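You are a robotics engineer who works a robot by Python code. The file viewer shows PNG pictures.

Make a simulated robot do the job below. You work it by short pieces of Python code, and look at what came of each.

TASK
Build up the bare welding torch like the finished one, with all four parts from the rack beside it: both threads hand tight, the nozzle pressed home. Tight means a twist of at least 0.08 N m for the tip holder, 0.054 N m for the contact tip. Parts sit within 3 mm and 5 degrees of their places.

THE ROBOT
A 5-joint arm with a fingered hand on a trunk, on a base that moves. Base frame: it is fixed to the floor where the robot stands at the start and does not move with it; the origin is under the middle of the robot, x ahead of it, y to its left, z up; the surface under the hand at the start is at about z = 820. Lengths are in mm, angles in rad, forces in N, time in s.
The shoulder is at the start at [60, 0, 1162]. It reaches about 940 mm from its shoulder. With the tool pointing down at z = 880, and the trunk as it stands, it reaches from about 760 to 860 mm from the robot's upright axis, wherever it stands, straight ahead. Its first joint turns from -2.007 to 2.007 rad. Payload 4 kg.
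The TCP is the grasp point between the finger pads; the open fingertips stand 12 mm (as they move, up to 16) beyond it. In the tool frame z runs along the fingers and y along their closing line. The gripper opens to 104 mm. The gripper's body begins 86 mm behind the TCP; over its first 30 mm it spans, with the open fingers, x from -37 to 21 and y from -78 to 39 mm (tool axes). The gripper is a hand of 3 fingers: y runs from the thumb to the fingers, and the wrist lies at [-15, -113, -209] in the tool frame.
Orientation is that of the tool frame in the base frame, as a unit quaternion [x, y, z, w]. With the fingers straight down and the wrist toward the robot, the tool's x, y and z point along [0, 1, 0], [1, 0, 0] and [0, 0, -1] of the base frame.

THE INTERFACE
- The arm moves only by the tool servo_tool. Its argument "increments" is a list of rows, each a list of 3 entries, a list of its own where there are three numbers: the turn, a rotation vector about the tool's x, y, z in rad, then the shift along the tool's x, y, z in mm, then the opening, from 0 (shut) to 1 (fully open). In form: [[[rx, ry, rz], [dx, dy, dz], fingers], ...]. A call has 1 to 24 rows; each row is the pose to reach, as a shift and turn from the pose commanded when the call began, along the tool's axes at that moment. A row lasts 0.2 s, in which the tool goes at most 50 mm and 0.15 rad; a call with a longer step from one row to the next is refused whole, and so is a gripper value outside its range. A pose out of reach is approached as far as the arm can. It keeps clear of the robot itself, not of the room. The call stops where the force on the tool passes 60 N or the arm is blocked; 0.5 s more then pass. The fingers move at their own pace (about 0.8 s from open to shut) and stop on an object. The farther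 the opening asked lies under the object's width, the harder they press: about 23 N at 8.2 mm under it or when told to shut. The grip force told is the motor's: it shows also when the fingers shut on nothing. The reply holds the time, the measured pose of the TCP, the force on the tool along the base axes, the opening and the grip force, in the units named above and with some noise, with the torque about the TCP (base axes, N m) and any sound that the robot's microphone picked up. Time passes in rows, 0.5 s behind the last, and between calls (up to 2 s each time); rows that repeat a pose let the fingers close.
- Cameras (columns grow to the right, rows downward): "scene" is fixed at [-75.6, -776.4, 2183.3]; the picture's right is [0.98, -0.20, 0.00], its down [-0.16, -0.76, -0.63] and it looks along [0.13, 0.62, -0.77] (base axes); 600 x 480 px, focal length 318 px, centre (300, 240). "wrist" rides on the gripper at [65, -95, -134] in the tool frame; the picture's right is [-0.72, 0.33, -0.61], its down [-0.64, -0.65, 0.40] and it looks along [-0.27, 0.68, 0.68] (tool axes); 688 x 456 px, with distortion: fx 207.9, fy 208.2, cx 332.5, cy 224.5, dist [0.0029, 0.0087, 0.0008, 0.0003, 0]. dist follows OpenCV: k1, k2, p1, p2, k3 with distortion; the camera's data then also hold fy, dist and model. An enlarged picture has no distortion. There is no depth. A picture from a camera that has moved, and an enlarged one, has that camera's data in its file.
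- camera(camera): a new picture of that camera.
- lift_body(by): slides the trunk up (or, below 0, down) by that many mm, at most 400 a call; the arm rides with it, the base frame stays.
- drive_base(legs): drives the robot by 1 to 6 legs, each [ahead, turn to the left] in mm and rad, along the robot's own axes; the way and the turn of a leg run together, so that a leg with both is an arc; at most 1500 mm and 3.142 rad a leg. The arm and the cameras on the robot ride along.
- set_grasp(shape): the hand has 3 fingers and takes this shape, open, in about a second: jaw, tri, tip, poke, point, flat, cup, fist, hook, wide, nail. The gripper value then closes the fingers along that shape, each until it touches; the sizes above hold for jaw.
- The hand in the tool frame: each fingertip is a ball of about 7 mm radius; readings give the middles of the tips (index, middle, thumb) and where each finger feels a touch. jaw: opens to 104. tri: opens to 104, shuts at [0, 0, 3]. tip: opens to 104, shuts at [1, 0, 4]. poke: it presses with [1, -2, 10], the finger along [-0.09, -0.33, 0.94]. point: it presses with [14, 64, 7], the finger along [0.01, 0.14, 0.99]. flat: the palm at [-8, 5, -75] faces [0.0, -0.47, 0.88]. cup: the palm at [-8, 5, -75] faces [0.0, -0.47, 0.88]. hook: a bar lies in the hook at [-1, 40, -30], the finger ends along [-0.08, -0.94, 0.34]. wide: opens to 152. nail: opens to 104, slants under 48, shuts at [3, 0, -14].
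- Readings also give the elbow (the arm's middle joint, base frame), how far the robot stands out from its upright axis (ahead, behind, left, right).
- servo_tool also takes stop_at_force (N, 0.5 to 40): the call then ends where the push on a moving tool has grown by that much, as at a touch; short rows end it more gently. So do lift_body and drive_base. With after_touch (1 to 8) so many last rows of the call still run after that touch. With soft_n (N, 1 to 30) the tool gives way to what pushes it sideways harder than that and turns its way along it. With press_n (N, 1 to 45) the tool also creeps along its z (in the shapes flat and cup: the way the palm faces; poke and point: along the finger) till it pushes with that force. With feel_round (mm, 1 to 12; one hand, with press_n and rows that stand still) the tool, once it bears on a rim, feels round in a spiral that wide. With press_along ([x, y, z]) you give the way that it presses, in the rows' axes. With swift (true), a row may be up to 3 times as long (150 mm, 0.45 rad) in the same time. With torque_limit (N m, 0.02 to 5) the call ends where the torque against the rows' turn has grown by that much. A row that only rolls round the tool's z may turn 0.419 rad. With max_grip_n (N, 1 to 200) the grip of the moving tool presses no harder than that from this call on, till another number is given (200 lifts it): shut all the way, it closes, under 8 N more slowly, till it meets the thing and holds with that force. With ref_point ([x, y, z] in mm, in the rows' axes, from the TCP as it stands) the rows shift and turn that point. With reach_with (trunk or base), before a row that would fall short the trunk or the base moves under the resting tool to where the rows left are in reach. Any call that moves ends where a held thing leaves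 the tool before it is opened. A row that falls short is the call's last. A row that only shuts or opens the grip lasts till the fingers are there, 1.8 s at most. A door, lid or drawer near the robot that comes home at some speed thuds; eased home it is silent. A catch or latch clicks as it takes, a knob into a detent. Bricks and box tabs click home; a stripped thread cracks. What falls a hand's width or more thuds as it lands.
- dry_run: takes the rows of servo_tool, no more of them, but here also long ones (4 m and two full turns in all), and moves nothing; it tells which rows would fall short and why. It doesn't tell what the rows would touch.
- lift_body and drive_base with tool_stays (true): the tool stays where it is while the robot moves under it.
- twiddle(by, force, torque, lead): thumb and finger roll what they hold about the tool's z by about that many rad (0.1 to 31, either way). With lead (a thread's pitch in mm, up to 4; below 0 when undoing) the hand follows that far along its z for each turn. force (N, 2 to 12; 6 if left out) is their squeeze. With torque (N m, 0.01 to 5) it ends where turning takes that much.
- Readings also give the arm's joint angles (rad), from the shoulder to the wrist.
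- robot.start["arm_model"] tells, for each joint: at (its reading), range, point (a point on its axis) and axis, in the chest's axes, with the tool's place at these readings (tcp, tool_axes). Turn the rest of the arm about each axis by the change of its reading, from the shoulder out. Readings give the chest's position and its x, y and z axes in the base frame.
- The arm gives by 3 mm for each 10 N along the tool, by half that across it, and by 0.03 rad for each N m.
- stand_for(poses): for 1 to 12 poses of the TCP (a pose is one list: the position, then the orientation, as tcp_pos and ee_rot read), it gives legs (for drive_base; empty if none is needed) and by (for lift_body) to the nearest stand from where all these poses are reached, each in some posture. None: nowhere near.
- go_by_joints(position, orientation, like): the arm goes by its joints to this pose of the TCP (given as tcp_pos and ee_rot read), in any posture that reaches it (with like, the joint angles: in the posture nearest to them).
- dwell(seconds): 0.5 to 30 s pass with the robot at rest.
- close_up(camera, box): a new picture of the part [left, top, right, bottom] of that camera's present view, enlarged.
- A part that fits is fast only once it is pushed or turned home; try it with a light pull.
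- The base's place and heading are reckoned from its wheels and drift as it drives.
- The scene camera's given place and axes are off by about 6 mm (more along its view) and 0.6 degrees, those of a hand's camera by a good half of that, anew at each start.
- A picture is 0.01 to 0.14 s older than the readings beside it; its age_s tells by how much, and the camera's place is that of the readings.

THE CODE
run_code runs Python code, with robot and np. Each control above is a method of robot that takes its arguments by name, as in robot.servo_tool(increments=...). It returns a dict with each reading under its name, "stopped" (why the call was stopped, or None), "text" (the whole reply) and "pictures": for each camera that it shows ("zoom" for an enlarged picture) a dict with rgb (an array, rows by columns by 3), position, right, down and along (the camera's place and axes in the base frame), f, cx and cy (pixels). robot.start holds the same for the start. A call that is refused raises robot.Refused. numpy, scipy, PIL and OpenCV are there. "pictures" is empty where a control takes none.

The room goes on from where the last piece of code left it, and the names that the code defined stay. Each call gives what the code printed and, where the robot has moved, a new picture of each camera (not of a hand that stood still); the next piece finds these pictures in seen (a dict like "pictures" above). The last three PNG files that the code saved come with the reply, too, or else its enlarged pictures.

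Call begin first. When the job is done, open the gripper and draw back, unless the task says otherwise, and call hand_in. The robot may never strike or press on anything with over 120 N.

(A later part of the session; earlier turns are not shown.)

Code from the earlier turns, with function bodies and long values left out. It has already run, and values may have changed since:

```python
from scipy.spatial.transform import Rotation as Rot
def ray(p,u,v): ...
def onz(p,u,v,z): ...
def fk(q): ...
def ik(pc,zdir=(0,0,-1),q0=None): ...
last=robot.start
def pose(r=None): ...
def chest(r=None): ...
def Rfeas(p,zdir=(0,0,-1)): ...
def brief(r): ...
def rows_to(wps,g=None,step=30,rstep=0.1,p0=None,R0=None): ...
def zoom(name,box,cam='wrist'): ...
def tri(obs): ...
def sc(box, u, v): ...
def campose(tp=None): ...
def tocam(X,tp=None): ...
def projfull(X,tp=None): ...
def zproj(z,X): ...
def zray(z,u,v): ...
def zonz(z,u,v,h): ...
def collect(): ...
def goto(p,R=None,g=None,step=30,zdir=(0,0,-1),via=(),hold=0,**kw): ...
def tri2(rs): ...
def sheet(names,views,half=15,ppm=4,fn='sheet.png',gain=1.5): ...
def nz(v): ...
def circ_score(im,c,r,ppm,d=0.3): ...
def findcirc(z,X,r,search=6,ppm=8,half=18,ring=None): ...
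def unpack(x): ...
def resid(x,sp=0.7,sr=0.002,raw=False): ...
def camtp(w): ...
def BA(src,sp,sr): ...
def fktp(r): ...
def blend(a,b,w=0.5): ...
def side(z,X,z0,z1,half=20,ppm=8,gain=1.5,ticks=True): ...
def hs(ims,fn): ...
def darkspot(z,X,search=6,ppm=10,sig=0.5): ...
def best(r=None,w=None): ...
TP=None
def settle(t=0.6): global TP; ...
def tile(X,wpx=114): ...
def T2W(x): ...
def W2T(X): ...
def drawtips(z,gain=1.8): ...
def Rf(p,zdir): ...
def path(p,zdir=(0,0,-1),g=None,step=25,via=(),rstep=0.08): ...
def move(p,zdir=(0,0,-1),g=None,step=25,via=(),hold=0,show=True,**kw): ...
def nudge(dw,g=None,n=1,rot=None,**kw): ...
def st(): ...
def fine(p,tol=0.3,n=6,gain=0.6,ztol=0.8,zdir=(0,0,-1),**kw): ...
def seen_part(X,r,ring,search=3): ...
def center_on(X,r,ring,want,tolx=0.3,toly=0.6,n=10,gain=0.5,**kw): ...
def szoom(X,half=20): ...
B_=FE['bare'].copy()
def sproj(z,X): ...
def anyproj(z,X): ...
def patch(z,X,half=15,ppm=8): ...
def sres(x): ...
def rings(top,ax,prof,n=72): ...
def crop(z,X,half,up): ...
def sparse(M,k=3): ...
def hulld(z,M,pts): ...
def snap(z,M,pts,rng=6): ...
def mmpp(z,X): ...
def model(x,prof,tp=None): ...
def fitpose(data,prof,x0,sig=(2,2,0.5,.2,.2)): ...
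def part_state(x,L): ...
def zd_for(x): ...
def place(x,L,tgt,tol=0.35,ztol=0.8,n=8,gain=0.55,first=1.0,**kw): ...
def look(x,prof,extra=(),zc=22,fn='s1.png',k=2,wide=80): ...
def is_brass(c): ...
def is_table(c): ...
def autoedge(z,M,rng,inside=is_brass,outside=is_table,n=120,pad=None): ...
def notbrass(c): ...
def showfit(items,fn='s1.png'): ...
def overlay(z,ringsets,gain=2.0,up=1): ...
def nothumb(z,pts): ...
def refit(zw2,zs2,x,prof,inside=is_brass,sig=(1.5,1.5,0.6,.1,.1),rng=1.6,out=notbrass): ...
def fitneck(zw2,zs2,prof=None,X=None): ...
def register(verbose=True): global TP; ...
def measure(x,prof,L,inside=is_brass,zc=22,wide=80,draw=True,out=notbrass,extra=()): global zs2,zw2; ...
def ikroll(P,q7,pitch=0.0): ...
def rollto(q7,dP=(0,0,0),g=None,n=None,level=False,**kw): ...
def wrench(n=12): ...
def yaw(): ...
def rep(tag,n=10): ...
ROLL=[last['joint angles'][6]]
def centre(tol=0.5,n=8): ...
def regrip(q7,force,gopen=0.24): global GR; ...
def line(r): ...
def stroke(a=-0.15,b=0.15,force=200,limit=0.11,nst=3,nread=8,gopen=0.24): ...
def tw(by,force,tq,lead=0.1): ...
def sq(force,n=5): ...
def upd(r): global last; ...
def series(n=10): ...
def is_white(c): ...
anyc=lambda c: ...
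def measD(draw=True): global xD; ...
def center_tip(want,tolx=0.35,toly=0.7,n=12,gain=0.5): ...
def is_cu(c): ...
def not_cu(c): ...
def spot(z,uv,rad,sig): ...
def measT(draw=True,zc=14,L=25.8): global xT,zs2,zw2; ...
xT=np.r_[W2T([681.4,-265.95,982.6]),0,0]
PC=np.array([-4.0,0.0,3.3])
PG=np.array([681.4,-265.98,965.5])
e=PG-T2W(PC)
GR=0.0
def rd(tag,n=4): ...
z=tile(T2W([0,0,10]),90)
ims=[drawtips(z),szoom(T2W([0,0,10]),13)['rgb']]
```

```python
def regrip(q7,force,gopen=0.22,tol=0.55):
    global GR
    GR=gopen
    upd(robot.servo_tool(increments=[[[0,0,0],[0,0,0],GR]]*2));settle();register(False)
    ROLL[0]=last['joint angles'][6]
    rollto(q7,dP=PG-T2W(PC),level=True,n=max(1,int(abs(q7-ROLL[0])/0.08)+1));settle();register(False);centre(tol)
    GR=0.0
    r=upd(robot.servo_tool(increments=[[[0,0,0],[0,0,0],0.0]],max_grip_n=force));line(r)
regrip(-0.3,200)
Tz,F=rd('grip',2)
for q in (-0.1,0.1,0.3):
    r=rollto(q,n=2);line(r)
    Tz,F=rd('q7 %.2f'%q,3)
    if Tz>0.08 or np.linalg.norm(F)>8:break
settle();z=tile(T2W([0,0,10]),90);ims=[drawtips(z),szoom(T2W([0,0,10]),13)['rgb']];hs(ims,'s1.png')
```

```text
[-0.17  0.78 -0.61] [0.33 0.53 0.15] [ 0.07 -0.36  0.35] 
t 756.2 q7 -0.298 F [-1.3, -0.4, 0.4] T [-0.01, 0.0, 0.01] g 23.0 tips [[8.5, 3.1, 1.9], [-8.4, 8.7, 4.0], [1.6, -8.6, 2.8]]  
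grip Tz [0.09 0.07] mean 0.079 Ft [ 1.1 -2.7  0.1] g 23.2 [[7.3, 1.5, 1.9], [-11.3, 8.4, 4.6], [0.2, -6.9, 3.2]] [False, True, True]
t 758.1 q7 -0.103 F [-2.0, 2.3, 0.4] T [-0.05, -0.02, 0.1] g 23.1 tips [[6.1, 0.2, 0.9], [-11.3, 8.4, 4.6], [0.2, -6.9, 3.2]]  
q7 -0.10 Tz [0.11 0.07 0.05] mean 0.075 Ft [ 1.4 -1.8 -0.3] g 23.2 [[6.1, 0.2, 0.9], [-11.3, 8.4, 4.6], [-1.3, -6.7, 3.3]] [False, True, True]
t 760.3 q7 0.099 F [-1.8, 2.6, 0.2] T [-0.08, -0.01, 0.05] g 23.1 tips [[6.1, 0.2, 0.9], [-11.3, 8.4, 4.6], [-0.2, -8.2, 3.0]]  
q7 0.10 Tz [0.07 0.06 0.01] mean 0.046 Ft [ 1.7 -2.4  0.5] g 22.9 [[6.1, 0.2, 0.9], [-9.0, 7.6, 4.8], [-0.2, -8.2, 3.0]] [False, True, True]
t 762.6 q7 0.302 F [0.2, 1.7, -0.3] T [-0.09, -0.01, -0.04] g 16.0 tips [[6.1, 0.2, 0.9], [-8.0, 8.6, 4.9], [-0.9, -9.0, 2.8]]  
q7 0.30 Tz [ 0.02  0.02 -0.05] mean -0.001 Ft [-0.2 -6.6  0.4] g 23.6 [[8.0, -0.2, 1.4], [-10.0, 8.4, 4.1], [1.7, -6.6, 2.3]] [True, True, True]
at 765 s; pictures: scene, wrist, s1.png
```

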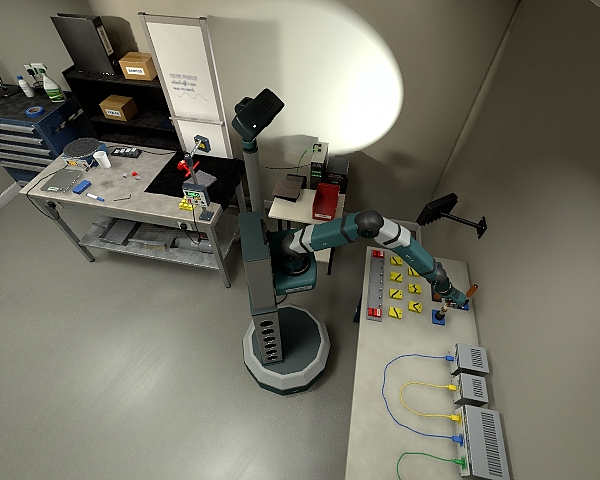

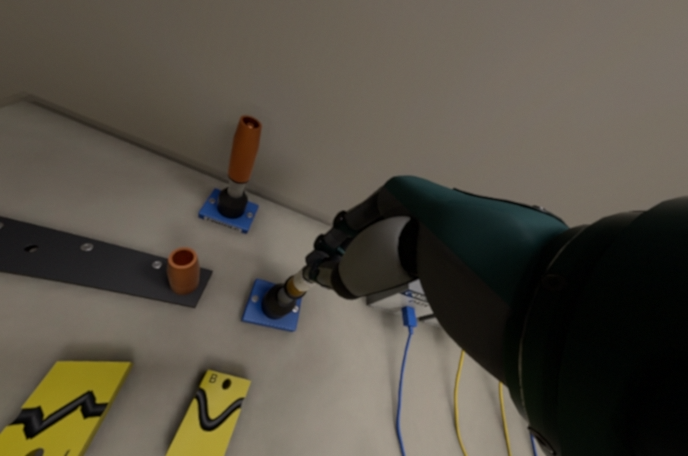

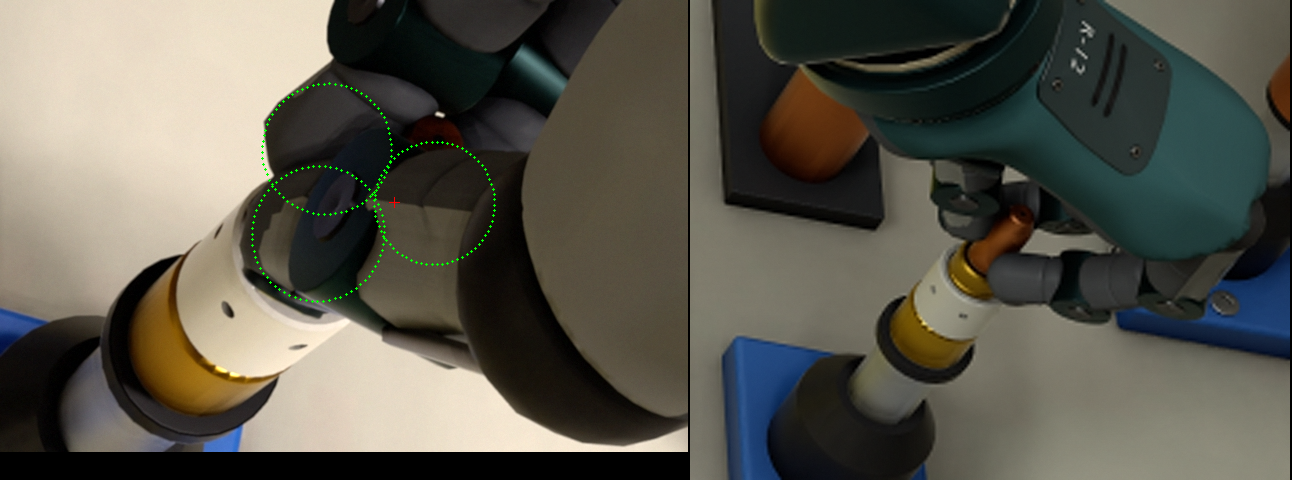

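```python
line(last)
GR=0.22
r=upd(robot.servo_tool(increments=[[[0,0,0],[0,0,0],GR]]*2));line(r);settle();register()
print(W2T(PG))
ROLL[0]=last['joint angles'][6]
rollto(0.0,dP=PG+[0,0,14]-T2W(PC),level=True,n=5);settle();register(False)
xT=np.r_[W2T([681.4,-265.95,979.6]),0,0];e_,ax=measT(zc=24);st()
```

```text
t 764.7 q7 0.286 F [-5.4, 10.4, -0.9] T [-0.51, 0.29, -0.03] g 22.8 tips [[9.1, 1.4, 2.0], [-7.8, 8.0, 6.8], [5.3, -7.0, 2.9]]  
t 767.4 q7 0.293 F [-0.2, 0.2, -0.9] T [-0.02, -0.04, -0.02] g 0.1 tips [[8.0, 19.1, 3.8], [-8.2, 19.4, 4.2], [0.5, -19.8, 3.6]]  
reg ['r2', 'r3', 'b1', 'f1', 'f2', 'noz'] [-0.018 -0.493  0.777] [-0.231  0.028 -0.736] res 0.3
[2.129 1.24  1.485]
x [-8.416 -3.028  5.276 -0.012  0.018] 42 76 res 0.6 shoulder [ 681.66 -266.14  953.68] stud end rel [ 0.34 -0.26 -5.22] axis [ 0.012 -0.014 -1.   ]
TP [ 687.56 -259.36  984.78] z [-0.     0.005 -1.   ] F [-0.7, 0.2, -0.5] T [0.02, 0.02, 0.01] w 24.8 g 0.1 tips [8.0, 19.1, 3.8] [0.5, -19.8, 3.6]
at 770 s; pictures: scene, wrist, s1.png
```

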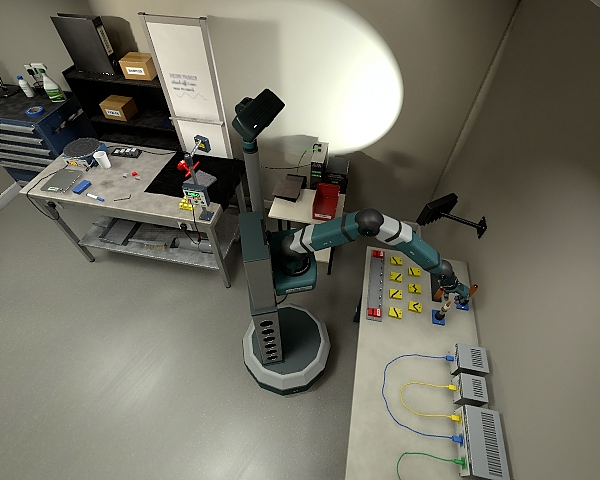

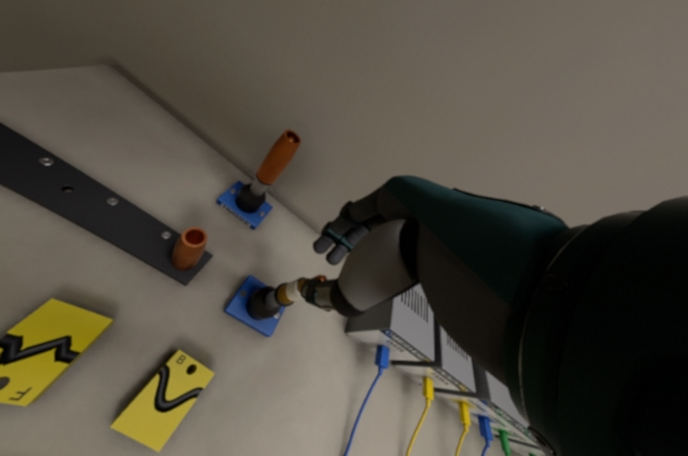

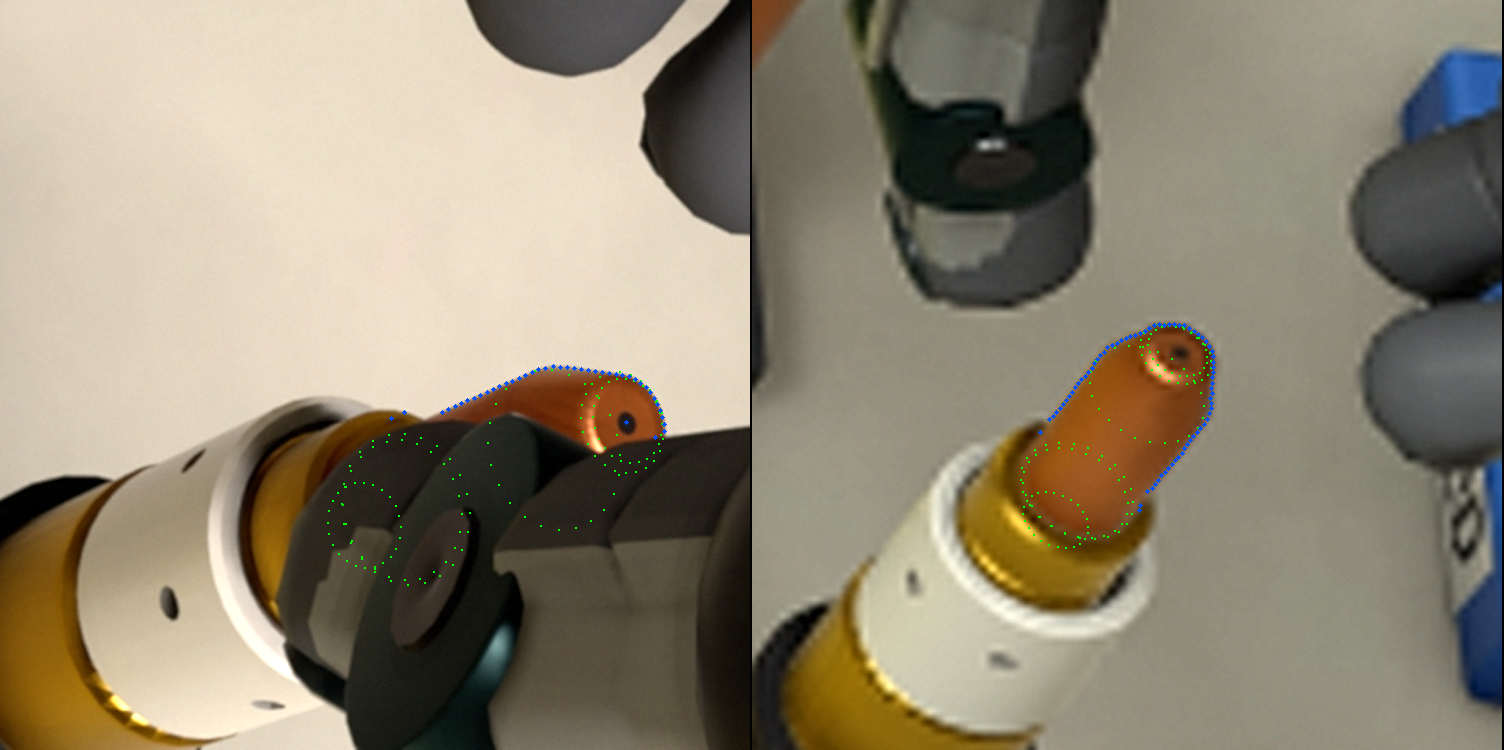

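```python
PC=np.array([-4.3,0.0,3.3])
e=PG-T2W(PC);rollto(-0.3,dP=[e[0],e[1],0],n=5,level=True);settle(1.0);register(False)
e=PG-T2W(PC);rollto(-0.3,dP=[e[0],e[1],0],n=1);settle(1.0);register(False)
rollto(ROLL[0],dP=PG-T2W(PC),n=5,stop_at_force=5);settle(1.0);register(False);centre(0.5,10)
def tz(r):
    p,R=fktp(r);F=np.array(r.get('mean force') or r['contact_force'])
    return r['wrist_torque'][2]-np.cross(np.r_[B_[:2]-p[:2],0]/1000,F)[2]
def good_stroke(q1,n1=2,n2=4):
    global GR
    GR=0.0;o=[]
    def chk(r,tag):
        o.append(tz(r));t=r.get('touch') or [None]*3
        print(tag,'Tz %.3f'%o[-1],'F',r['contact_force'],'T',r['wrist_torque'],'g',r['gripper_force'],r['fingertips'],[x is not None for x in t])
        return t[0] is None and np.linalg.norm(r['contact_force'])<8
    ok=chk(upd(robot.servo_tool(increments=[[[0,0,0],[0,0,0],0.0]],max_grip_n=200)),'grip')
    for i in range(n1):
        if ok: ok=chk(upd(robot.dwell(seconds=0.5)),'hold')
    if ok: ok=chk(rollto(q1,n=2),'roll')
    for i in range(n2):
        if ok: ok=chk(upd(robot.dwell(seconds=0.5)),'hold')
    GR=0.22
    line(upd(robot.servo_tool(increments=[[[0,0,0],[0,0,0],GR]])))
    settle(1.0);register(False);return o
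o=good_stroke(-0.12);print(np.mean(o[-5:]))
```

```text
[-0.12  0.47 -0.32] 
grip Tz 0.010 F [1.1, -0.7, -0.2] T [-0.03, 0.01, 0.01] g 12.5 [[8.1, 3.7, 4.4], [-7.6, 9.5, 4.0], [-0.1, -11.8, 2.5]] [False, True, True]
hold Tz 0.048 F [-2.7, 0.1, -0.4] T [0.01, -0.01, 0.04] g 17.7 [[7.6, 2.0, 2.5], [-10.0, 9.1, 3.6], [0.8, -9.0, 2.4]] [False, True, True]
hold Tz 0.008 F [-6.4, -0.3, -0.4] T [-0.01, 0.07, -0.01] g 22.8 [[6.8, 0.4, 1.8], [-12.8, 6.5, 2.8], [0.3, -6.9, 1.4]] [False, True, True]
roll Tz 0.075 F [-6.9, -2.5, -1.0] T [0.0, 0.0, 0.04] g 22.6 [[8.9, 0.0, 2.3], [-11.2, 4.4, 1.7], [0.7, -5.7, 2.1]] [False, True, True]
hold Tz 0.094 F [-7.0, -2.8, 0.0] T [0.01, 0.01, 0.06] g 22.9 [[8.9, 0.0, 2.3], [-11.2, 4.4, 1.7], [1.4, -6.2, 2.7]] [False, True, True]
hold Tz 0.025 F [-7.3, -3.5, 0.1] T [-0.03, 0.0, -0.01] g 23.1 [[8.9, 0.0, 2.3], [-11.2, 4.4, 1.7], [1.4, -6.2, 2.7]] [False, True, True]
t 782.4 q7 -0.115 F [0.0, 1.0, 0.1] T [0.02, -0.02, -0.01] g 0.0 tips [[8.5, 18.0, 4.4], [-9.2, 18.6, 3.5], [1.0, -20.5, 2.6]]  
0.0498775453843949
at 783 s; pictures: scene, wrist, 2392_zoom.png, 2393_zoom.png, 2394_zoom.png
```

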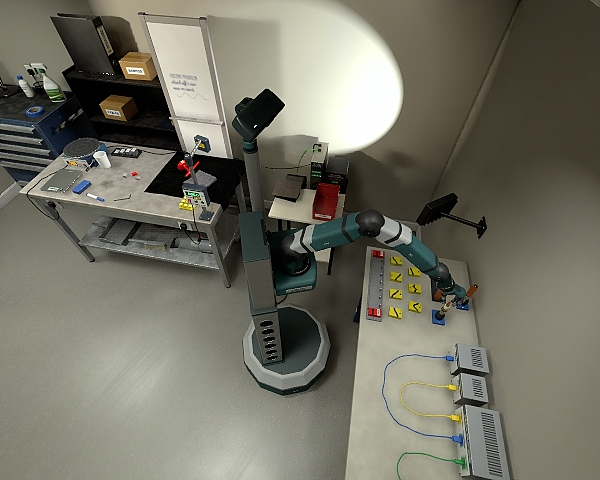

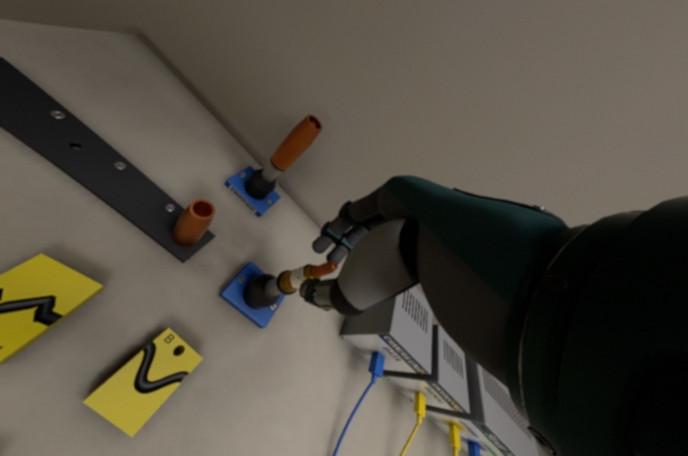

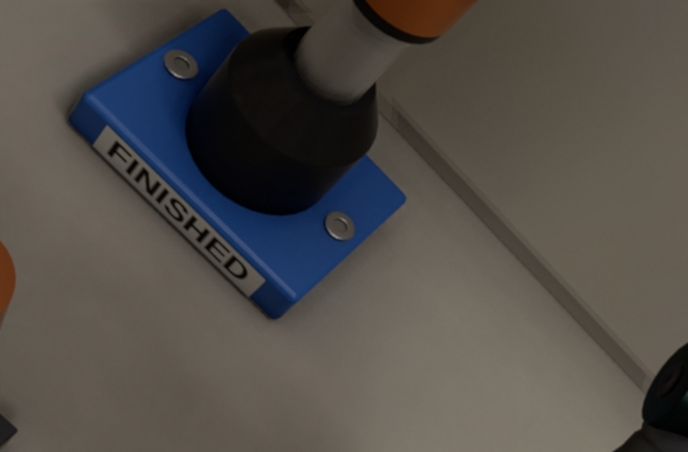

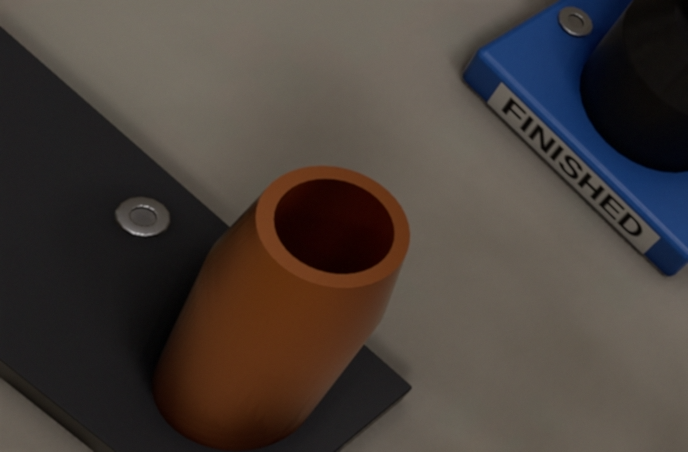

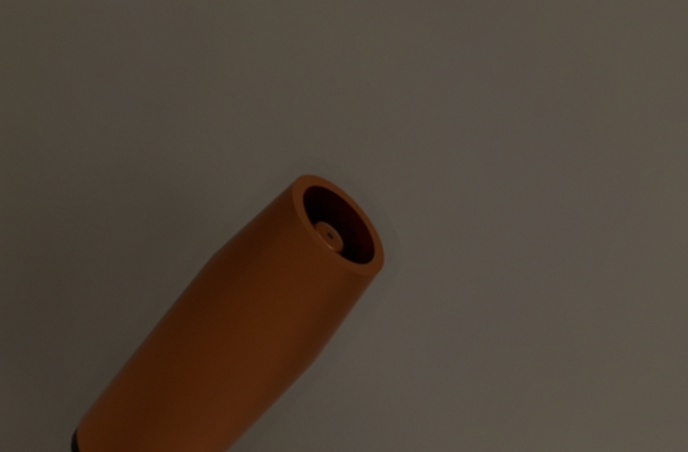

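```python
def prep(q7,pc):
    global PC
    PC=np.array(pc,float);ROLL[0]=last['joint angles'][6]
    rollto(q7,dP=PG-T2W(PC),level=True,n=max(1,int(abs(q7-ROLL[0])/0.08)+1));settle(1.0);register(False);centre(0.5,10)
RES=[]
for pc in ([-3.8,1.0,3.3],[-4.0,0.8,3.3],[-3.8,1.2,3.3]):
    prep(-0.3,pc);o=good_stroke(-0.12,n1=1,n2=5);RES.append(o);m=np.mean(o[2:]) if len(o)>4 else 0
    print('== mean after roll %.3f over %d'%(m,len(o)-2))
    if m>0.075 and min(o[2:])>0.02:break
xT=np.r_[W2T([681.4,-265.95,979.6]),0,0];z=tile(T2W([0,0,10]),90);hs([drawtips(z),szoom(T2W([0,0,10]),13)['rgb']],'s1.png')
```

```text
[-2.7   0.15 -0.9 ] [-1.71 -0.07 -0.83] [-0.34 -0.37 -1.52] [-0.17  0.62 -0.41] [-0.45 -0.44  0.67] [-0.51 -0.41 -0.29] [-0.05 -0.05  0.01] 
grip Tz -0.001 F [-1.0, -1.4, -0.3] T [0.0, -0.04, 0.0] g 10.6 [[7.6, 2.4, 2.2], [-8.0, 10.1, 4.0], [1.5, -7.9, 2.7]] [False, True, True]
hold Tz 0.004 F [-1.2, -0.9, 0.0] T [-0.02, -0.02, 0.0] g 16.3 [[7.3, 1.2, 2.6], [-8.1, 9.5, 3.4], [0.9, -7.8, 2.1]] [False, True, True]
roll Tz 0.055 F [-2.3, -2.0, -0.5] T [-0.03, 0.01, 0.04] g 21.0 [[6.7, -0.3, 1.5], [-9.8, 7.5, 3.7], [-0.1, -7.2, 2.4]] [False, True, True]
hold Tz -0.043 F [-9.5, -3.6, 0.4] T [0.02, -0.02, -0.08] g 23.4 [[7.5, 1.2, 2.3], [-10.7, 2.3, 1.0], [1.4, -4.9, 1.6]] [False, True, True]
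t 796.9 q7 -0.11 F [0.1, -0.3, -0.3] T [-0.03, 0.0, 0.0] g 0.0 tips [[7.8, 30.3, 4.7], [-6.9, 29.6, 4.4], [0.2, -19.1, 2.6]]  
== mean after roll 0.000 over 2
[-2.43 -0.21 -1.22] [-1.31  0.59 -1.09] [-0.54 -0.63 -0.03] [-0.55 -0.63 -0.02] [-0.33  0.41  0.16] [-0.33  0.4   0.15] [-0.34  0.41  0.16] [0.57 0.14 0.19] [-0.42  0.35  0.32] [-0.46  0.37  0.31] 
grip Tz 0.011 F [-0.5, 0.7, 0.2] T [-0.05, -0.01, 0.01] g 9.5 [[8.9, 1.9, 2.0], [-8.7, 10.2, 4.8], [1.2, -6.8, 2.1]] [False, True, True]
hold Tz 0.020 F [0.3, -0.2, -1.4] T [0.01, -0.02, 0.02] g 10.7 [[7.5, 2.1, 2.2], [-8.7, 10.2, 4.8], [1.0, -7.8, 1.6]] [False, True, True]
roll Tz 0.038 F [0.4, -0.5, -0.4] T [-0.05, -0.01, 0.04] g 10.4 [[7.5, 2.1, 2.2], [-8.7, 10.2, 4.8], [0.3, -7.8, 1.9]] [False, True, True]
hold Tz 0.009 F [-0.2, 0.4, -1.0] T [0.03, -0.02, 0.01] g 10.3 [[7.5, 2.1, 2.2], [-8.7, 10.2, 4.8], [0.3, -7.8, 1.9]] [False, True, True]
hold Tz 0.012 F [0.6, 0.0, -1.3] T [0.0, -0.03, 0.01] g 9.9 [[7.5, 2.1, 2.2], [-8.7, 10.2, 4.8], [0.3, -7.8, 1.9]] [False, True, True]
hold Tz 0.010 F [0.1, -0.6, -1.4] T [-0.02, 0.01, 0.01] g 10.4 [[7.5, 2.1, 2.2], [-8.7, 10.2, 4.8], [0.3, -7.8, 1.9]] [False, True, True]
hold Tz 0.000 F [0.2, 0.6, -0.9] T [-0.03, -0.02, 0.0] g 10.4 [[7.5, 2.1, 2.2], [-8.7, 10.2, 4.8], [0.3, -7.8, 1.9]] [False, True, True]
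hold Tz 0.011 F [-0.3, 0.5, -0.8] T [-0.04, -0.02, 0.01] g 10.6 [[7.5, 2.1, 2.2], [-8.7, 10.2, 4.8], [0.3, -7.8, 1.9]] [False, True, True]
t 816.9 q7 -0.124 F [-0.1, 0.5, 0.5] T [-0.01, 0.0, -0.02] g 0.1 tips [[9.4, 17.7, 3.6], [-8.3, 19.0, 3.6], [0.4, -18.6, 2.8]]  
== mean after roll 0.013 over 6
[ 0.62 -0.14  0.5 ] [-0.36  0.07  0.67] 
grip Tz 0.001 F [-3.3, 1.3, 0.6] T [0.01, 0.0, 0.0] g 23.3 [[7.3, 2.4, 1.8], [-9.5, 10.1, 4.0], [0.7, -7.6, 2.3]] [False, True, True]
hold Tz -0.024 F [-3.3, -0.1, 0.0] T [-0.02, 0.01, -0.04] g 23.0 [[6.8, 1.4, 2.0], [-7.5, 9.6, 4.3], [1.6, -7.0, 1.8]] [False, True, True]
roll Tz 0.032 F [-2.4, 0.1, 0.9] T [-0.03, 0.07, 0.02] g 23.1 [[8.3, -0.1, 1.9], [-7.5, 9.6, 4.3], [0.5, -8.2, 1.5]] [False, True, True]
hold Tz 0.012 F [-1.6, 0.6, 0.2] T [-0.06, -0.01, 0.0] g 23.0 [[8.3, -0.1, 1.9], [-7.5, 9.6, 4.3], [0.1, -7.5, 3.4]] [False, True, True]
hold Tz 0.009 F [-2.4, 0.4, 0.4] T [-0.06, 0.01, 0.0] g 23.2 [[8.3, -0.1, 1.9], [-7.5, 9.6, 4.3], [0.1, -7.5, 3.4]] [False, True, True]
hold Tz 0.038 F [-2.1, -0.3, 1.1] T [-0.02, -0.04, 0.03] g 22.7 [[8.3, -0.1, 1.9], [-6.5, 10.3, 4.1], [1.0, -6.7, 3.1]] [False, True, True]
hold Tz -0.010 F [-0.9, -1.0, 0.6] T [-0.06, -0.01, -0.02] g 22.9 [[8.3, -0.1, 1.9], [-6.6, 9.7, 4.6], [1.0, -6.7, 3.1]] [False, True, True]
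hold Tz 0.028 F [-1.6, -1.0, 0.8] T [-0.05, -0.02, 0.02] g 23.3 [[8.3, -0.1, 1.9], [-6.6, 9.7, 4.6], [1.0, -6.7, 3.1]] [False, True, True]
t 827.5 q7 -0.126 F [0.2, -0.5, 0.2] T [-0.03, -0.03, 0.03] g 0.1 tips [[8.5, 17.9, 3.4], [-7.9, 18.9, 4.4], [-0.3, -18.6, 3.5]]  
== mean after roll 0.018 over 6
at 829 s; pictures: scene, wrist, s1.png
```

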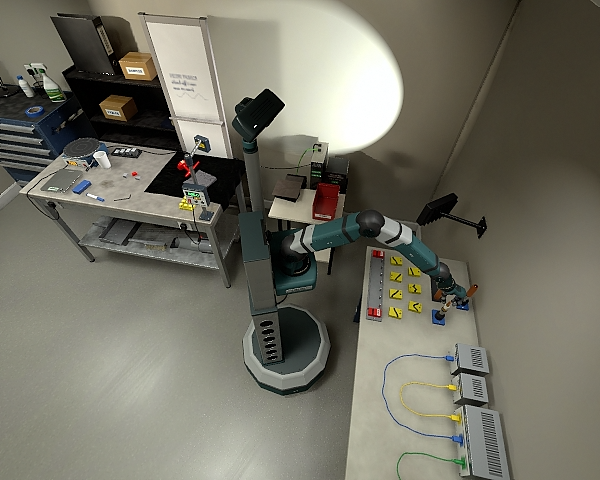

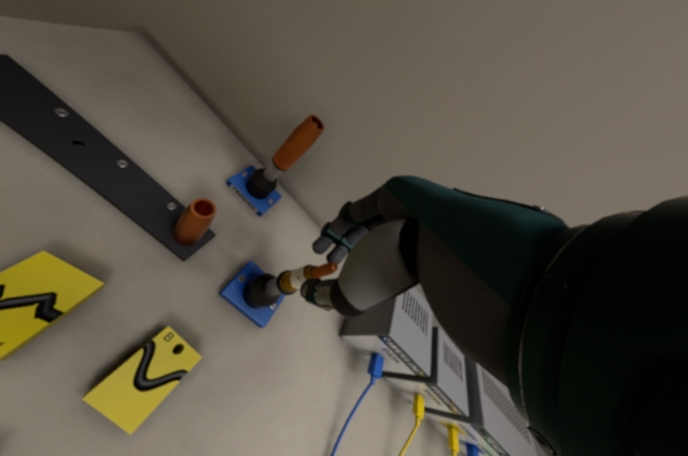

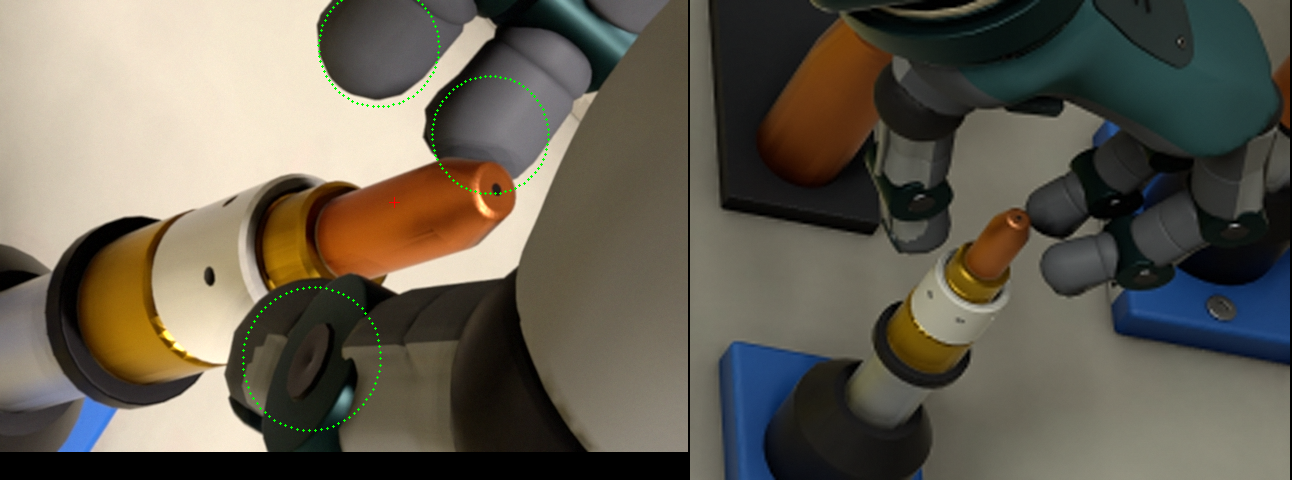

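```python
ROLL[0]=last['joint angles'][6]
rollto(0.0,dP=[0,0,28],n=5,level=True);settle()
upd(robot.set_grasp(shape='tip'));GR=0.2
upd(robot.servo_tool(increments=[[[0,0,0],[0,0,0],GR]]*2));settle();register(False)
PC=np.array([0.2,-0.3,4.0]);PG=np.array([681.4,-265.98,965.5])
e=PG-T2W(PC);rollto(0.0,dP=[e[0],e[1],0],n=2);settle(1.0);register(False)
rollto(0.0,dP=PG-T2W(PC),n=7,stop_at_force=5);settle(1.0);register(False);centre(0.45,10);st()
for tq in (0.03,0.035):
    r=tw(6,12,tq,lead=0.1)
    if 'rose to' not in r['text']:break
settle();xT=np.r_[W2T([681.4,-265.95,979.6]),0,0];e_,ax=measT();st()
```

```text
[-1.41 -0.16  0.24] [-0.32  0.58 -0.64] [-0.31  0.59 -0.65] [ 0.35 -0.62 -0.49] [ 0.33 -0.68  0.57] [ 0.3  -0.7   0.57] [0.44 0.3  0.75] [-0.61  0.43 -0.12] [ 0.31  0.13 -0.12] 
TP [ 681.25 -266.41  969.62] z [ 0.007 -0.002 -1.   ] F [0.3, -0.7, -0.2] T [-0.01, 0.04, 0.0] w 20.3 g 0.0 tips [0.5, 18.7, 3.8] [-0.2, -18.9, 2.3]
0.03 fingers rolled: 0.332 | strokes: 1 | stopped: the twist at the wrist rose to the torque asked for 851.5 [0.02, 0.01, -0.02] 12.5 
0.035 fingers rolled: 0.384 | strokes: 1 | stopped: the twist at the wrist rose to the torque asked for 857.3 [-0.04, 0.0, 0.02] 12.0 
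x [  0.098  -0.23  -10.189  -0.011   0.012] 45 67 res 0.58 shoulder [ 681.7  -266.23  953.68] stud end rel [ 0.4  -0.37 -5.22] axis [ 0.015 -0.017 -1.   ]
TP [ 681.58 -265.99  969.29] z [ 0.008 -0.002 -1.   ] F [0.0, 0.2, -0.5] T [0.02, 0.01, 0.0] w 16.2 g 0.1 tips [0.6, 14.2, 4.0] [0.1, -15.5, 3.3]
at 858 s; pictures: scene, wrist, s1.png
```

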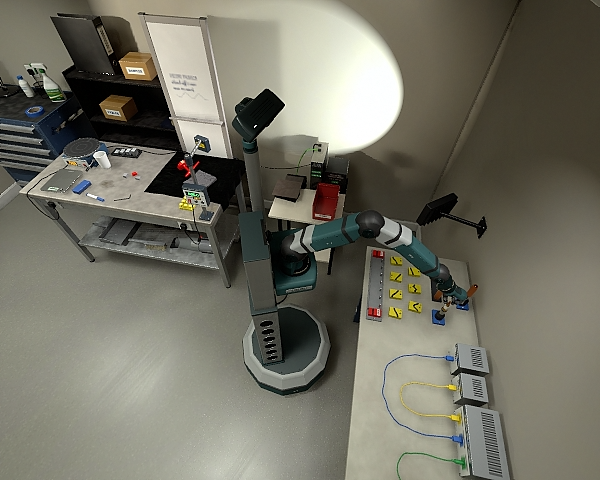

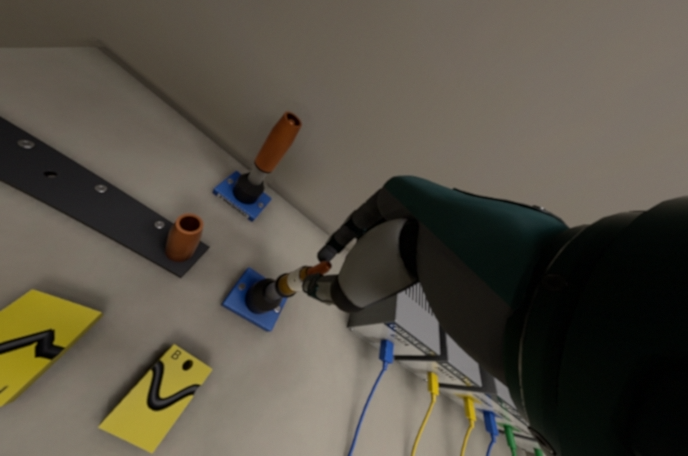

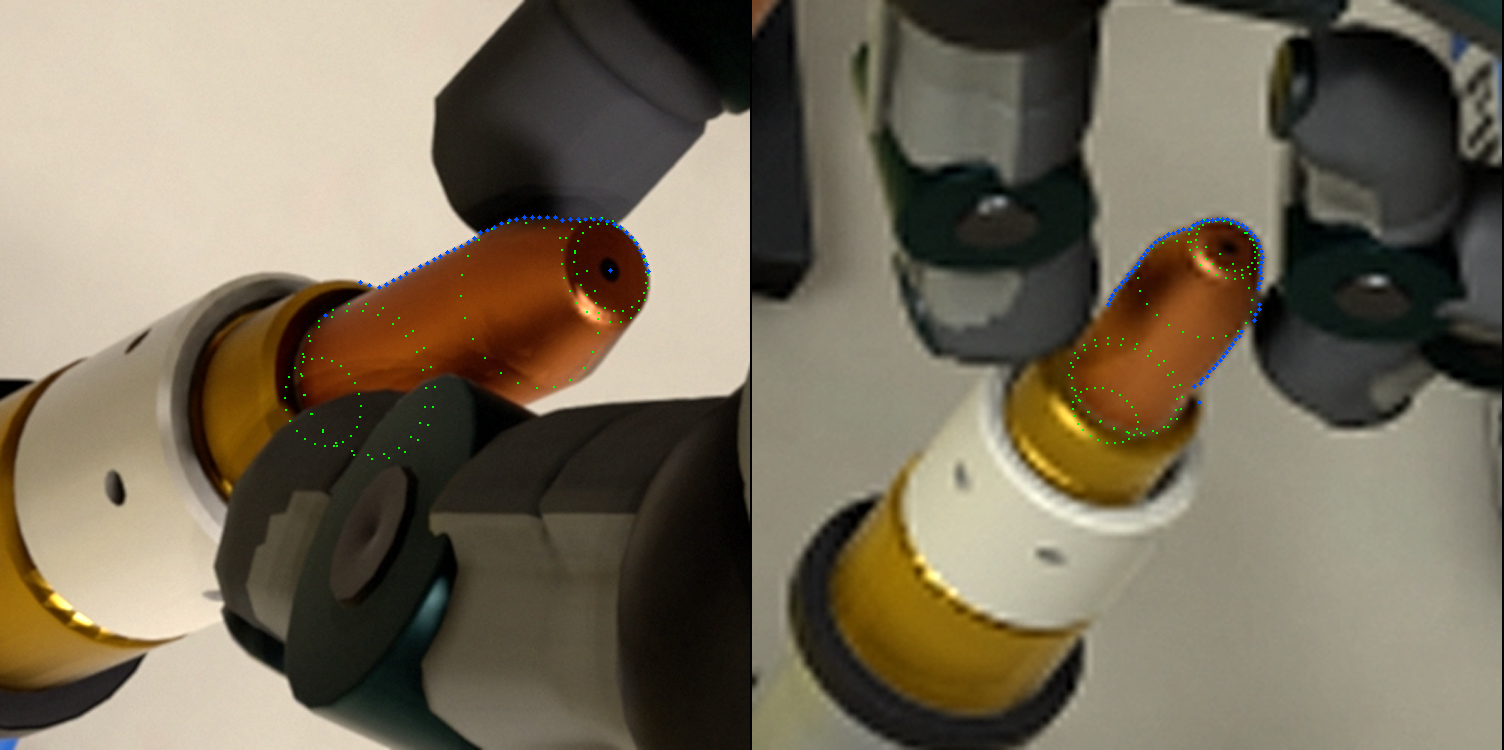

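```python
GR=0.36
upd(robot.servo_tool(increments=[[[0,0,0],[0,0,0],GR]]*3));settle();register(False)
ft=np.array(last['fingertips'][0]);print(ft)
PC=np.array([0.3+5.0,ft[1]-12.5,4.0]);PG=np.array([681.4,-265.98,965.0]);ROLL[0]=last['joint angles'][6]
rollto(0.0,dP=PG-T2W(PC),n=5,stop_at_force=4);settle(1.0);register(False);centre(0.5,8)
def push_read(tag,n=4,reg=True):
    global TP
    Fs=[];Ts=[];tc=[]
    for i in range(n):
        r=upd(robot.dwell(seconds=0.5));Fs.append(r['mean force']);Ts.append(r['wrist_torque'])
    TP=best(r)
    if reg:register(False)
    F=np.mean(Fs,0);Ts=np.array(Ts);c=W2T(PG);off=np.cross(np.r_[PG[:2]-TP[0][:2],0]/1000,F)[2]
    o=Ts[:,2]-off
    print(tag,'Ft',(TP[1].T@F).round(1),'part',c.round(1),'Tz',o.round(2),'mean %.3f'%o.mean(),'idx',r['fingertips'][0],'th',r['fingertips'][2],r.get('touch'),'g',r['gripper_force'])
    return o,TP[1].T@F
for k in range(8):
    nudge(TP[1]@np.array([0,-1.5,0]),n=1)
    o,Ft=push_read(k,3)
    if np.linalg.norm(Ft)>13:break
z=tile(T2W([0,12,10]),90);hs([drawtips(z),szoom(T2W([0,10,10]),13)['rgb']],'s1.png')
```

```text
[ 0.3 26.5  4.5]
[-0.3   0.88 -0.56] [-0.53 -0.09  0.5 ] [0.53 0.29 0.21] [0.54 0.32 0.17] [ 0.29 -0.64 -0.77] [ 0.31 -0.64 -0.76] [ 0.33 -0.57  0.36] [-0.51  0.67  0.5 ] 
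0 Ft [0.  0.2 0.1] part [ 4.9 15.9  4.2] Tz [ 0.02 -0.02  0.  ] mean 0.000 idx [0.2, 25.9, 5.4] th [0.2, -27.6, 3.1] None g 0.2
1 Ft [-0.8  1.5 -0.1] part [ 4.6 16.6  4.2] Tz [0.01 0.   0.01] mean 0.007 idx [0.5, 25.9, 4.4] th [0.2, -27.6, 3.1] [[1.8, 21.1, 3.7], None, None] g 0.0
2 Ft [-0.1  2.6  0. ] part [ 5.3 17.1  3.9] Tz [-0.01  0.01 -0.03] mean -0.014 idx [0.5, 25.9, 4.4] th [0.2, -27.6, 3.1] [[1.6, 20.6, 4.3], None, None] g 0.1
3 Ft [-0.9  4.9 -0.3] part [ 5.5 18.3  3.9] Tz [-0.01  0.   -0.03] mean -0.011 idx [-0.2, 25.7, 4.7] th [0.2, -27.6, 3.1] [[2.5, 21.7, 3.8], None, None] g 0.1
4 Ft [-1.8  7.5  0.6] part [ 6.  18.8  4.1] Tz [0.04 0.03 0.03] mean 0.033 idx [0.3, 25.7, 4.3] th [0.2, -27.6, 3.1] [[2.7, 22.5, 4.3], None, None] g 0.0
5 Ft [-2.5  9.5 -0.2] part [ 6.9 19.9  4. ] Tz [0.05 0.02 0.07] mean 0.042 idx [0.3, 26.5, 3.8] th [0.2, -27.6, 3.1] [[2.2, 23.5, 4.2], None, None] g 0.0
6 Ft [-2.7 11.8  1.2] part [ 7.5 20.3  4.3] Tz [0.05 0.04 0.06] mean 0.053 idx [0.1, 26.2, 3.6] th [0.2, -27.6, 3.1] [[3.3, 22.0, 4.9], None, None] g 0.0
7 Ft [-9.1 -2.8 -1.1] part [ 9.8 27.8  3.8] Tz [ 0.01 -0.03 -0.  ] mean -0.010 idx [-0.2, 25.4, 3.9] th [0.2, -27.6, 3.1] [[5.1, 29.2, -3.1], None, None] g 0.1
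at 892 s; pictures: scene, wrist, s1.png
```

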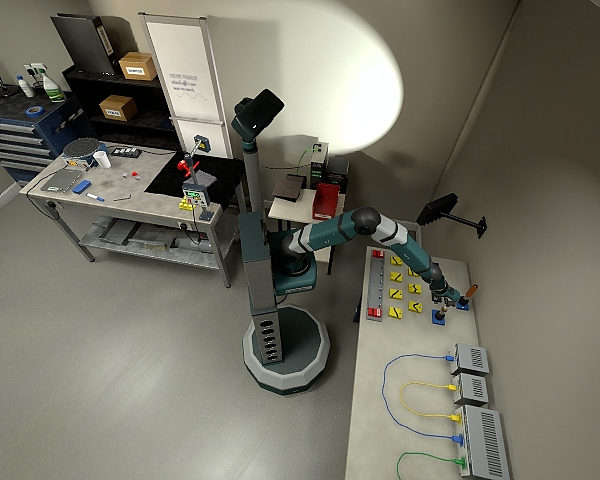

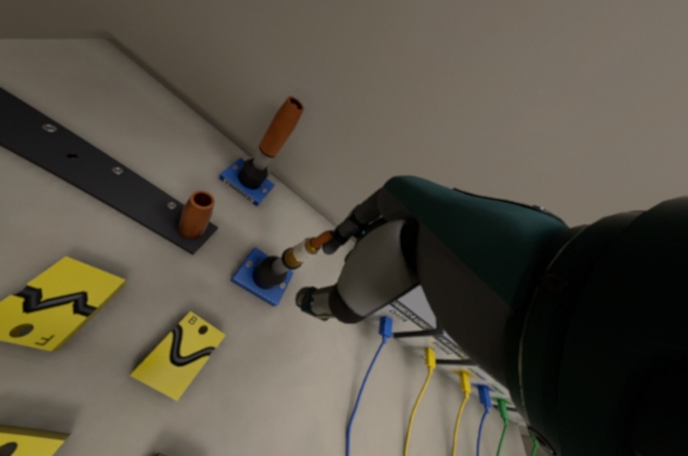

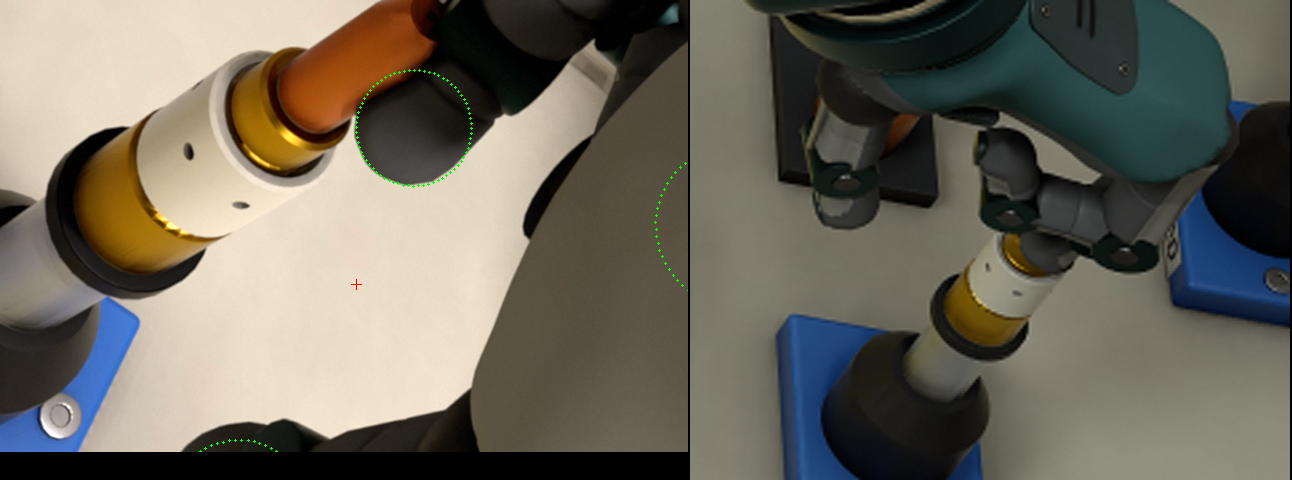

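```python
nudge(TP[1]@np.array([-8.,0,0]),n=3);line(last)
nudge(TP[1]@np.array([0,17.,0]),n=4);line(last)
settle(1.0);register(False)
PC=np.array([0.2+3.4,26.0-12.0,4.0]);ROLL[0]=last['joint angles'][6]
rollto(0.0,dP=PG-T2W(PC),n=3,stop_at_force=4);settle(1.0);register(False);centre(0.5,8)
def quick(tag,r,fi=0):
    global TP
    TP=best(r);register(False)
    F=np.array(r.get('mean force') or r['contact_force']);Ft=TP[1].T@F;c=W2T(PG)
    Tz=r['wrist_torque'][2]-np.cross(np.r_[PG[:2]-TP[0][:2],0]/1000,F)[2]
    n=np.array([0.2,26.0])-c[:2];d=np.linalg.norm(n);n/=d;fn=Ft[:2]@n;ft=n[0]*Ft[1]-n[1]*Ft[0]
    print(tag,'F',Ft.round(1),'part',c.round(1),'d %.1f'%d,'Fn %.1f Ft %.1f'%(fn,-ft),'Tgeo %.3f'%(-ft*0.0046),'Tz %.3f'%Tz,r['fingertips'][0],(r.get('touch') or [None])[0])
    return Tz,fn,-ft,Ft
def push(d,n):
    p0,R0=TP;dw=R0@np.array(d,float);Ra=Rfeas(p0,R0[:,2]);Rb=Rfeas(p0+dw,R0[:,2]);rv=Rot.from_matrix(Ra.T@Rb).as_rotvec()
    return upd(robot.servo_tool(increments=[[(rv*k/n).tolist(),(np.array(d)*k/n).tolist(),float(GR)] for k in range(1,n+1)]))
LOG=[]
Tz,fn,ft,Ft=quick('push',push([0,-12,0],4))
Tz,fn,ft,Ft=quick('hold',upd(robot.dwell(seconds=0.5)))
k_=max(1.3,Ft[1]/10.0);add=np.clip((25-Ft[1])/k_,0,7);print(k_,add)
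Tz,fn,ft,Ft=quick('push',push([0,-add,0],2));LOG.append((Tz,ft))
for i in range(6):
    if ft>0.8*fn or fn<8:break
    Tz,fn,ft,Ft=quick('hold',upd(robot.dwell(seconds=0.5)));LOG.append((Tz,ft))
print(np.mean(LOG,0))
back=Ft[:2]/1.5+[-2,2]
r=push([back[0],back[1],0],4);quick('back',r);settle()
z=tile(T2W([0,12,10]),90);hs([drawtips(z),szoom(T2W([0,10,10]),13)['rgb']],'s1.png')
```

```text
t 893.4 q7 0.007 F [-0.2, -0.3, 0.3] T [-0.03, 0.03, 0.01] g 0.1 tips [[0.7, 25.4, 3.5], [-9.1, -3.3, -48.4], [0.2, -27.6, 3.1]]  
t 895.0 q7 0.007 F [0.4, -0.4, 0.2] T [-0.05, 0.01, 0.01] g 0.0 tips [[0.7, 25.4, 3.5], [-9.1, -3.3, -48.4], [0.2, -27.6, 3.1]]  
[-0.46  0.33  0.1 ] [0.4  0.08 0.14] 
push F [-0.6  7.2 -1.3] part [ 3.9 23.8  4.9] d 4.3 Fn 4.2 Ft 5.9 Tgeo 0.027 Tz 0.033 [-0.9, 31.4, 5.1] [1.0, 27.5, 4.7]
hold F [ 0.1  8.4 -1.6] part [ 4.  22.8  4.8] d 5.0 Fn 5.3 Ft 6.5 Tgeo 0.030 Tz 0.041 [-0.7, 31.1, 4.0] [1.0, 26.4, 4.4]
1.3 7.0
push F [ 2.8 -4.6 -0.6] part [ 2.8 33.9  3.3] d 8.4 Fn 3.5 Ft -4.1 Tgeo -0.019 Tz -0.070 [1.9, 13.5, 2.1] [3.1, 31.2, -10.1]
[-0.07  -4.142]
back F [  3.1 -16.9  -1. ] part [ 1.3 41.   2.8] d 15.1 Fn 16.6 Ft -4.3 Tgeo -0.020 Tz -0.029 [0.2, 22.4, 3.8] [0.7, 36.7, -9.0]
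at 904 s; pictures: scene, wrist, s1.png
```

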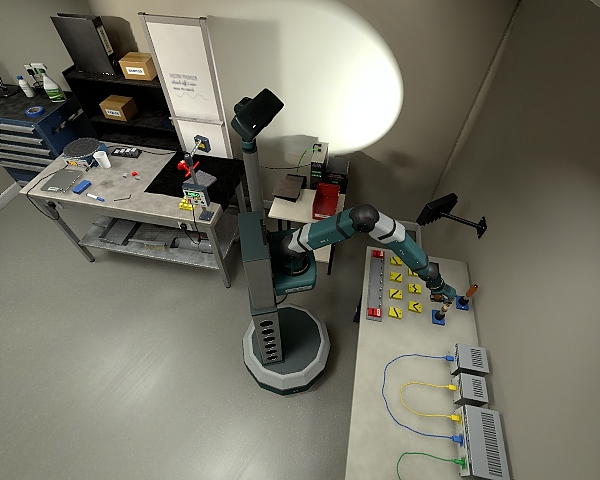

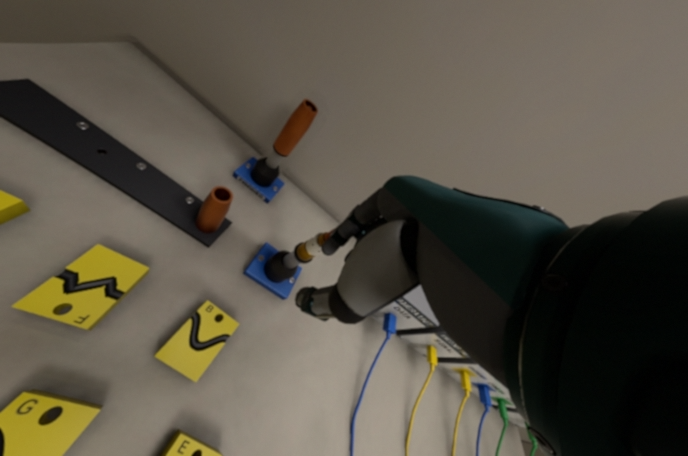

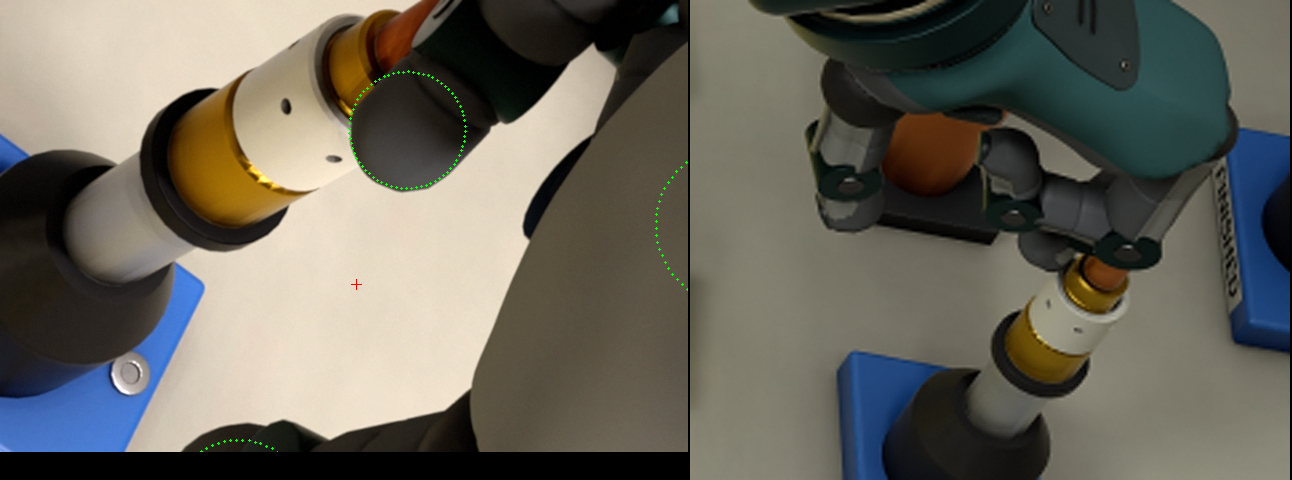

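```python
r=push([0,-14,0],5);line(r);settle();register(False);print(W2T(PG),last.get('touch'),last['contact_force'])
if np.linalg.norm(last['mean force'])>2:
    r=push([0,-6,0],3);line(r);settle()
nudge(np.array([0,0,32.]),n=8,stop_at_force=6);line(last)
PC=np.array([0.2,-0.3,4.0]);ROLL[0]=last['joint angles'][6];register(False)
rollto(0.0,dP=PG+[0,0,32]-T2W(PC),n=6);settle(1.0)
register(False);xT=np.r_[W2T([681.4,-265.95,979.6]),0,0];e_,ax=measT(zc=40);st()
```

```text
t 905.4 q7 -0.003 F [-4.5, 3.6, 0.1] T [-0.06, -0.02, 0.09] g 0.0 tips [[-1.2, 34.6, 3.8], [-9.1, -3.3, -48.4], [0.2, -27.6, 3.1]]  
[ 3.704 48.417  4.047] None [-0.4, 0.4, 0.6]
t 907.0 q7 -0.002 F [0.7, 0.9, 0.0] T [0.0, -0.01, 0.01] g 0.1 tips [[-0.2, 26.5, 3.7], [-9.1, -3.3, -48.4], [0.2, -27.6, 3.1]]  
t 910.2 q7 -0.002 F [0.2, 0.7, 0.3] T [-0.01, 0.01, -0.01] g 0.0 tips [[-0.2, 26.5, 3.7], [-9.1, -3.3, -48.4], [0.2, -27.6, 3.1]]  
x [ 1.225 -0.296 21.953 -0.013  0.013] 41 75 res 0.57 shoulder [ 681.65 -266.26  953.66] stud end rel [ 0.33 -0.4  -5.24] axis [ 0.012 -0.019 -1.   ]
TP [ 680.99 -266.97 1001.41] z [ 0.005 -0.001 -1.   ] F [-0.4, -0.5, -0.2] T [-0.01, -0.01, 0.03] w 38.7 g 0.2 tips [-0.2, 26.5, 3.7] [0.2, -27.6, 3.1]
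at 913 s; pictures: scene, wrist, s1.png
```

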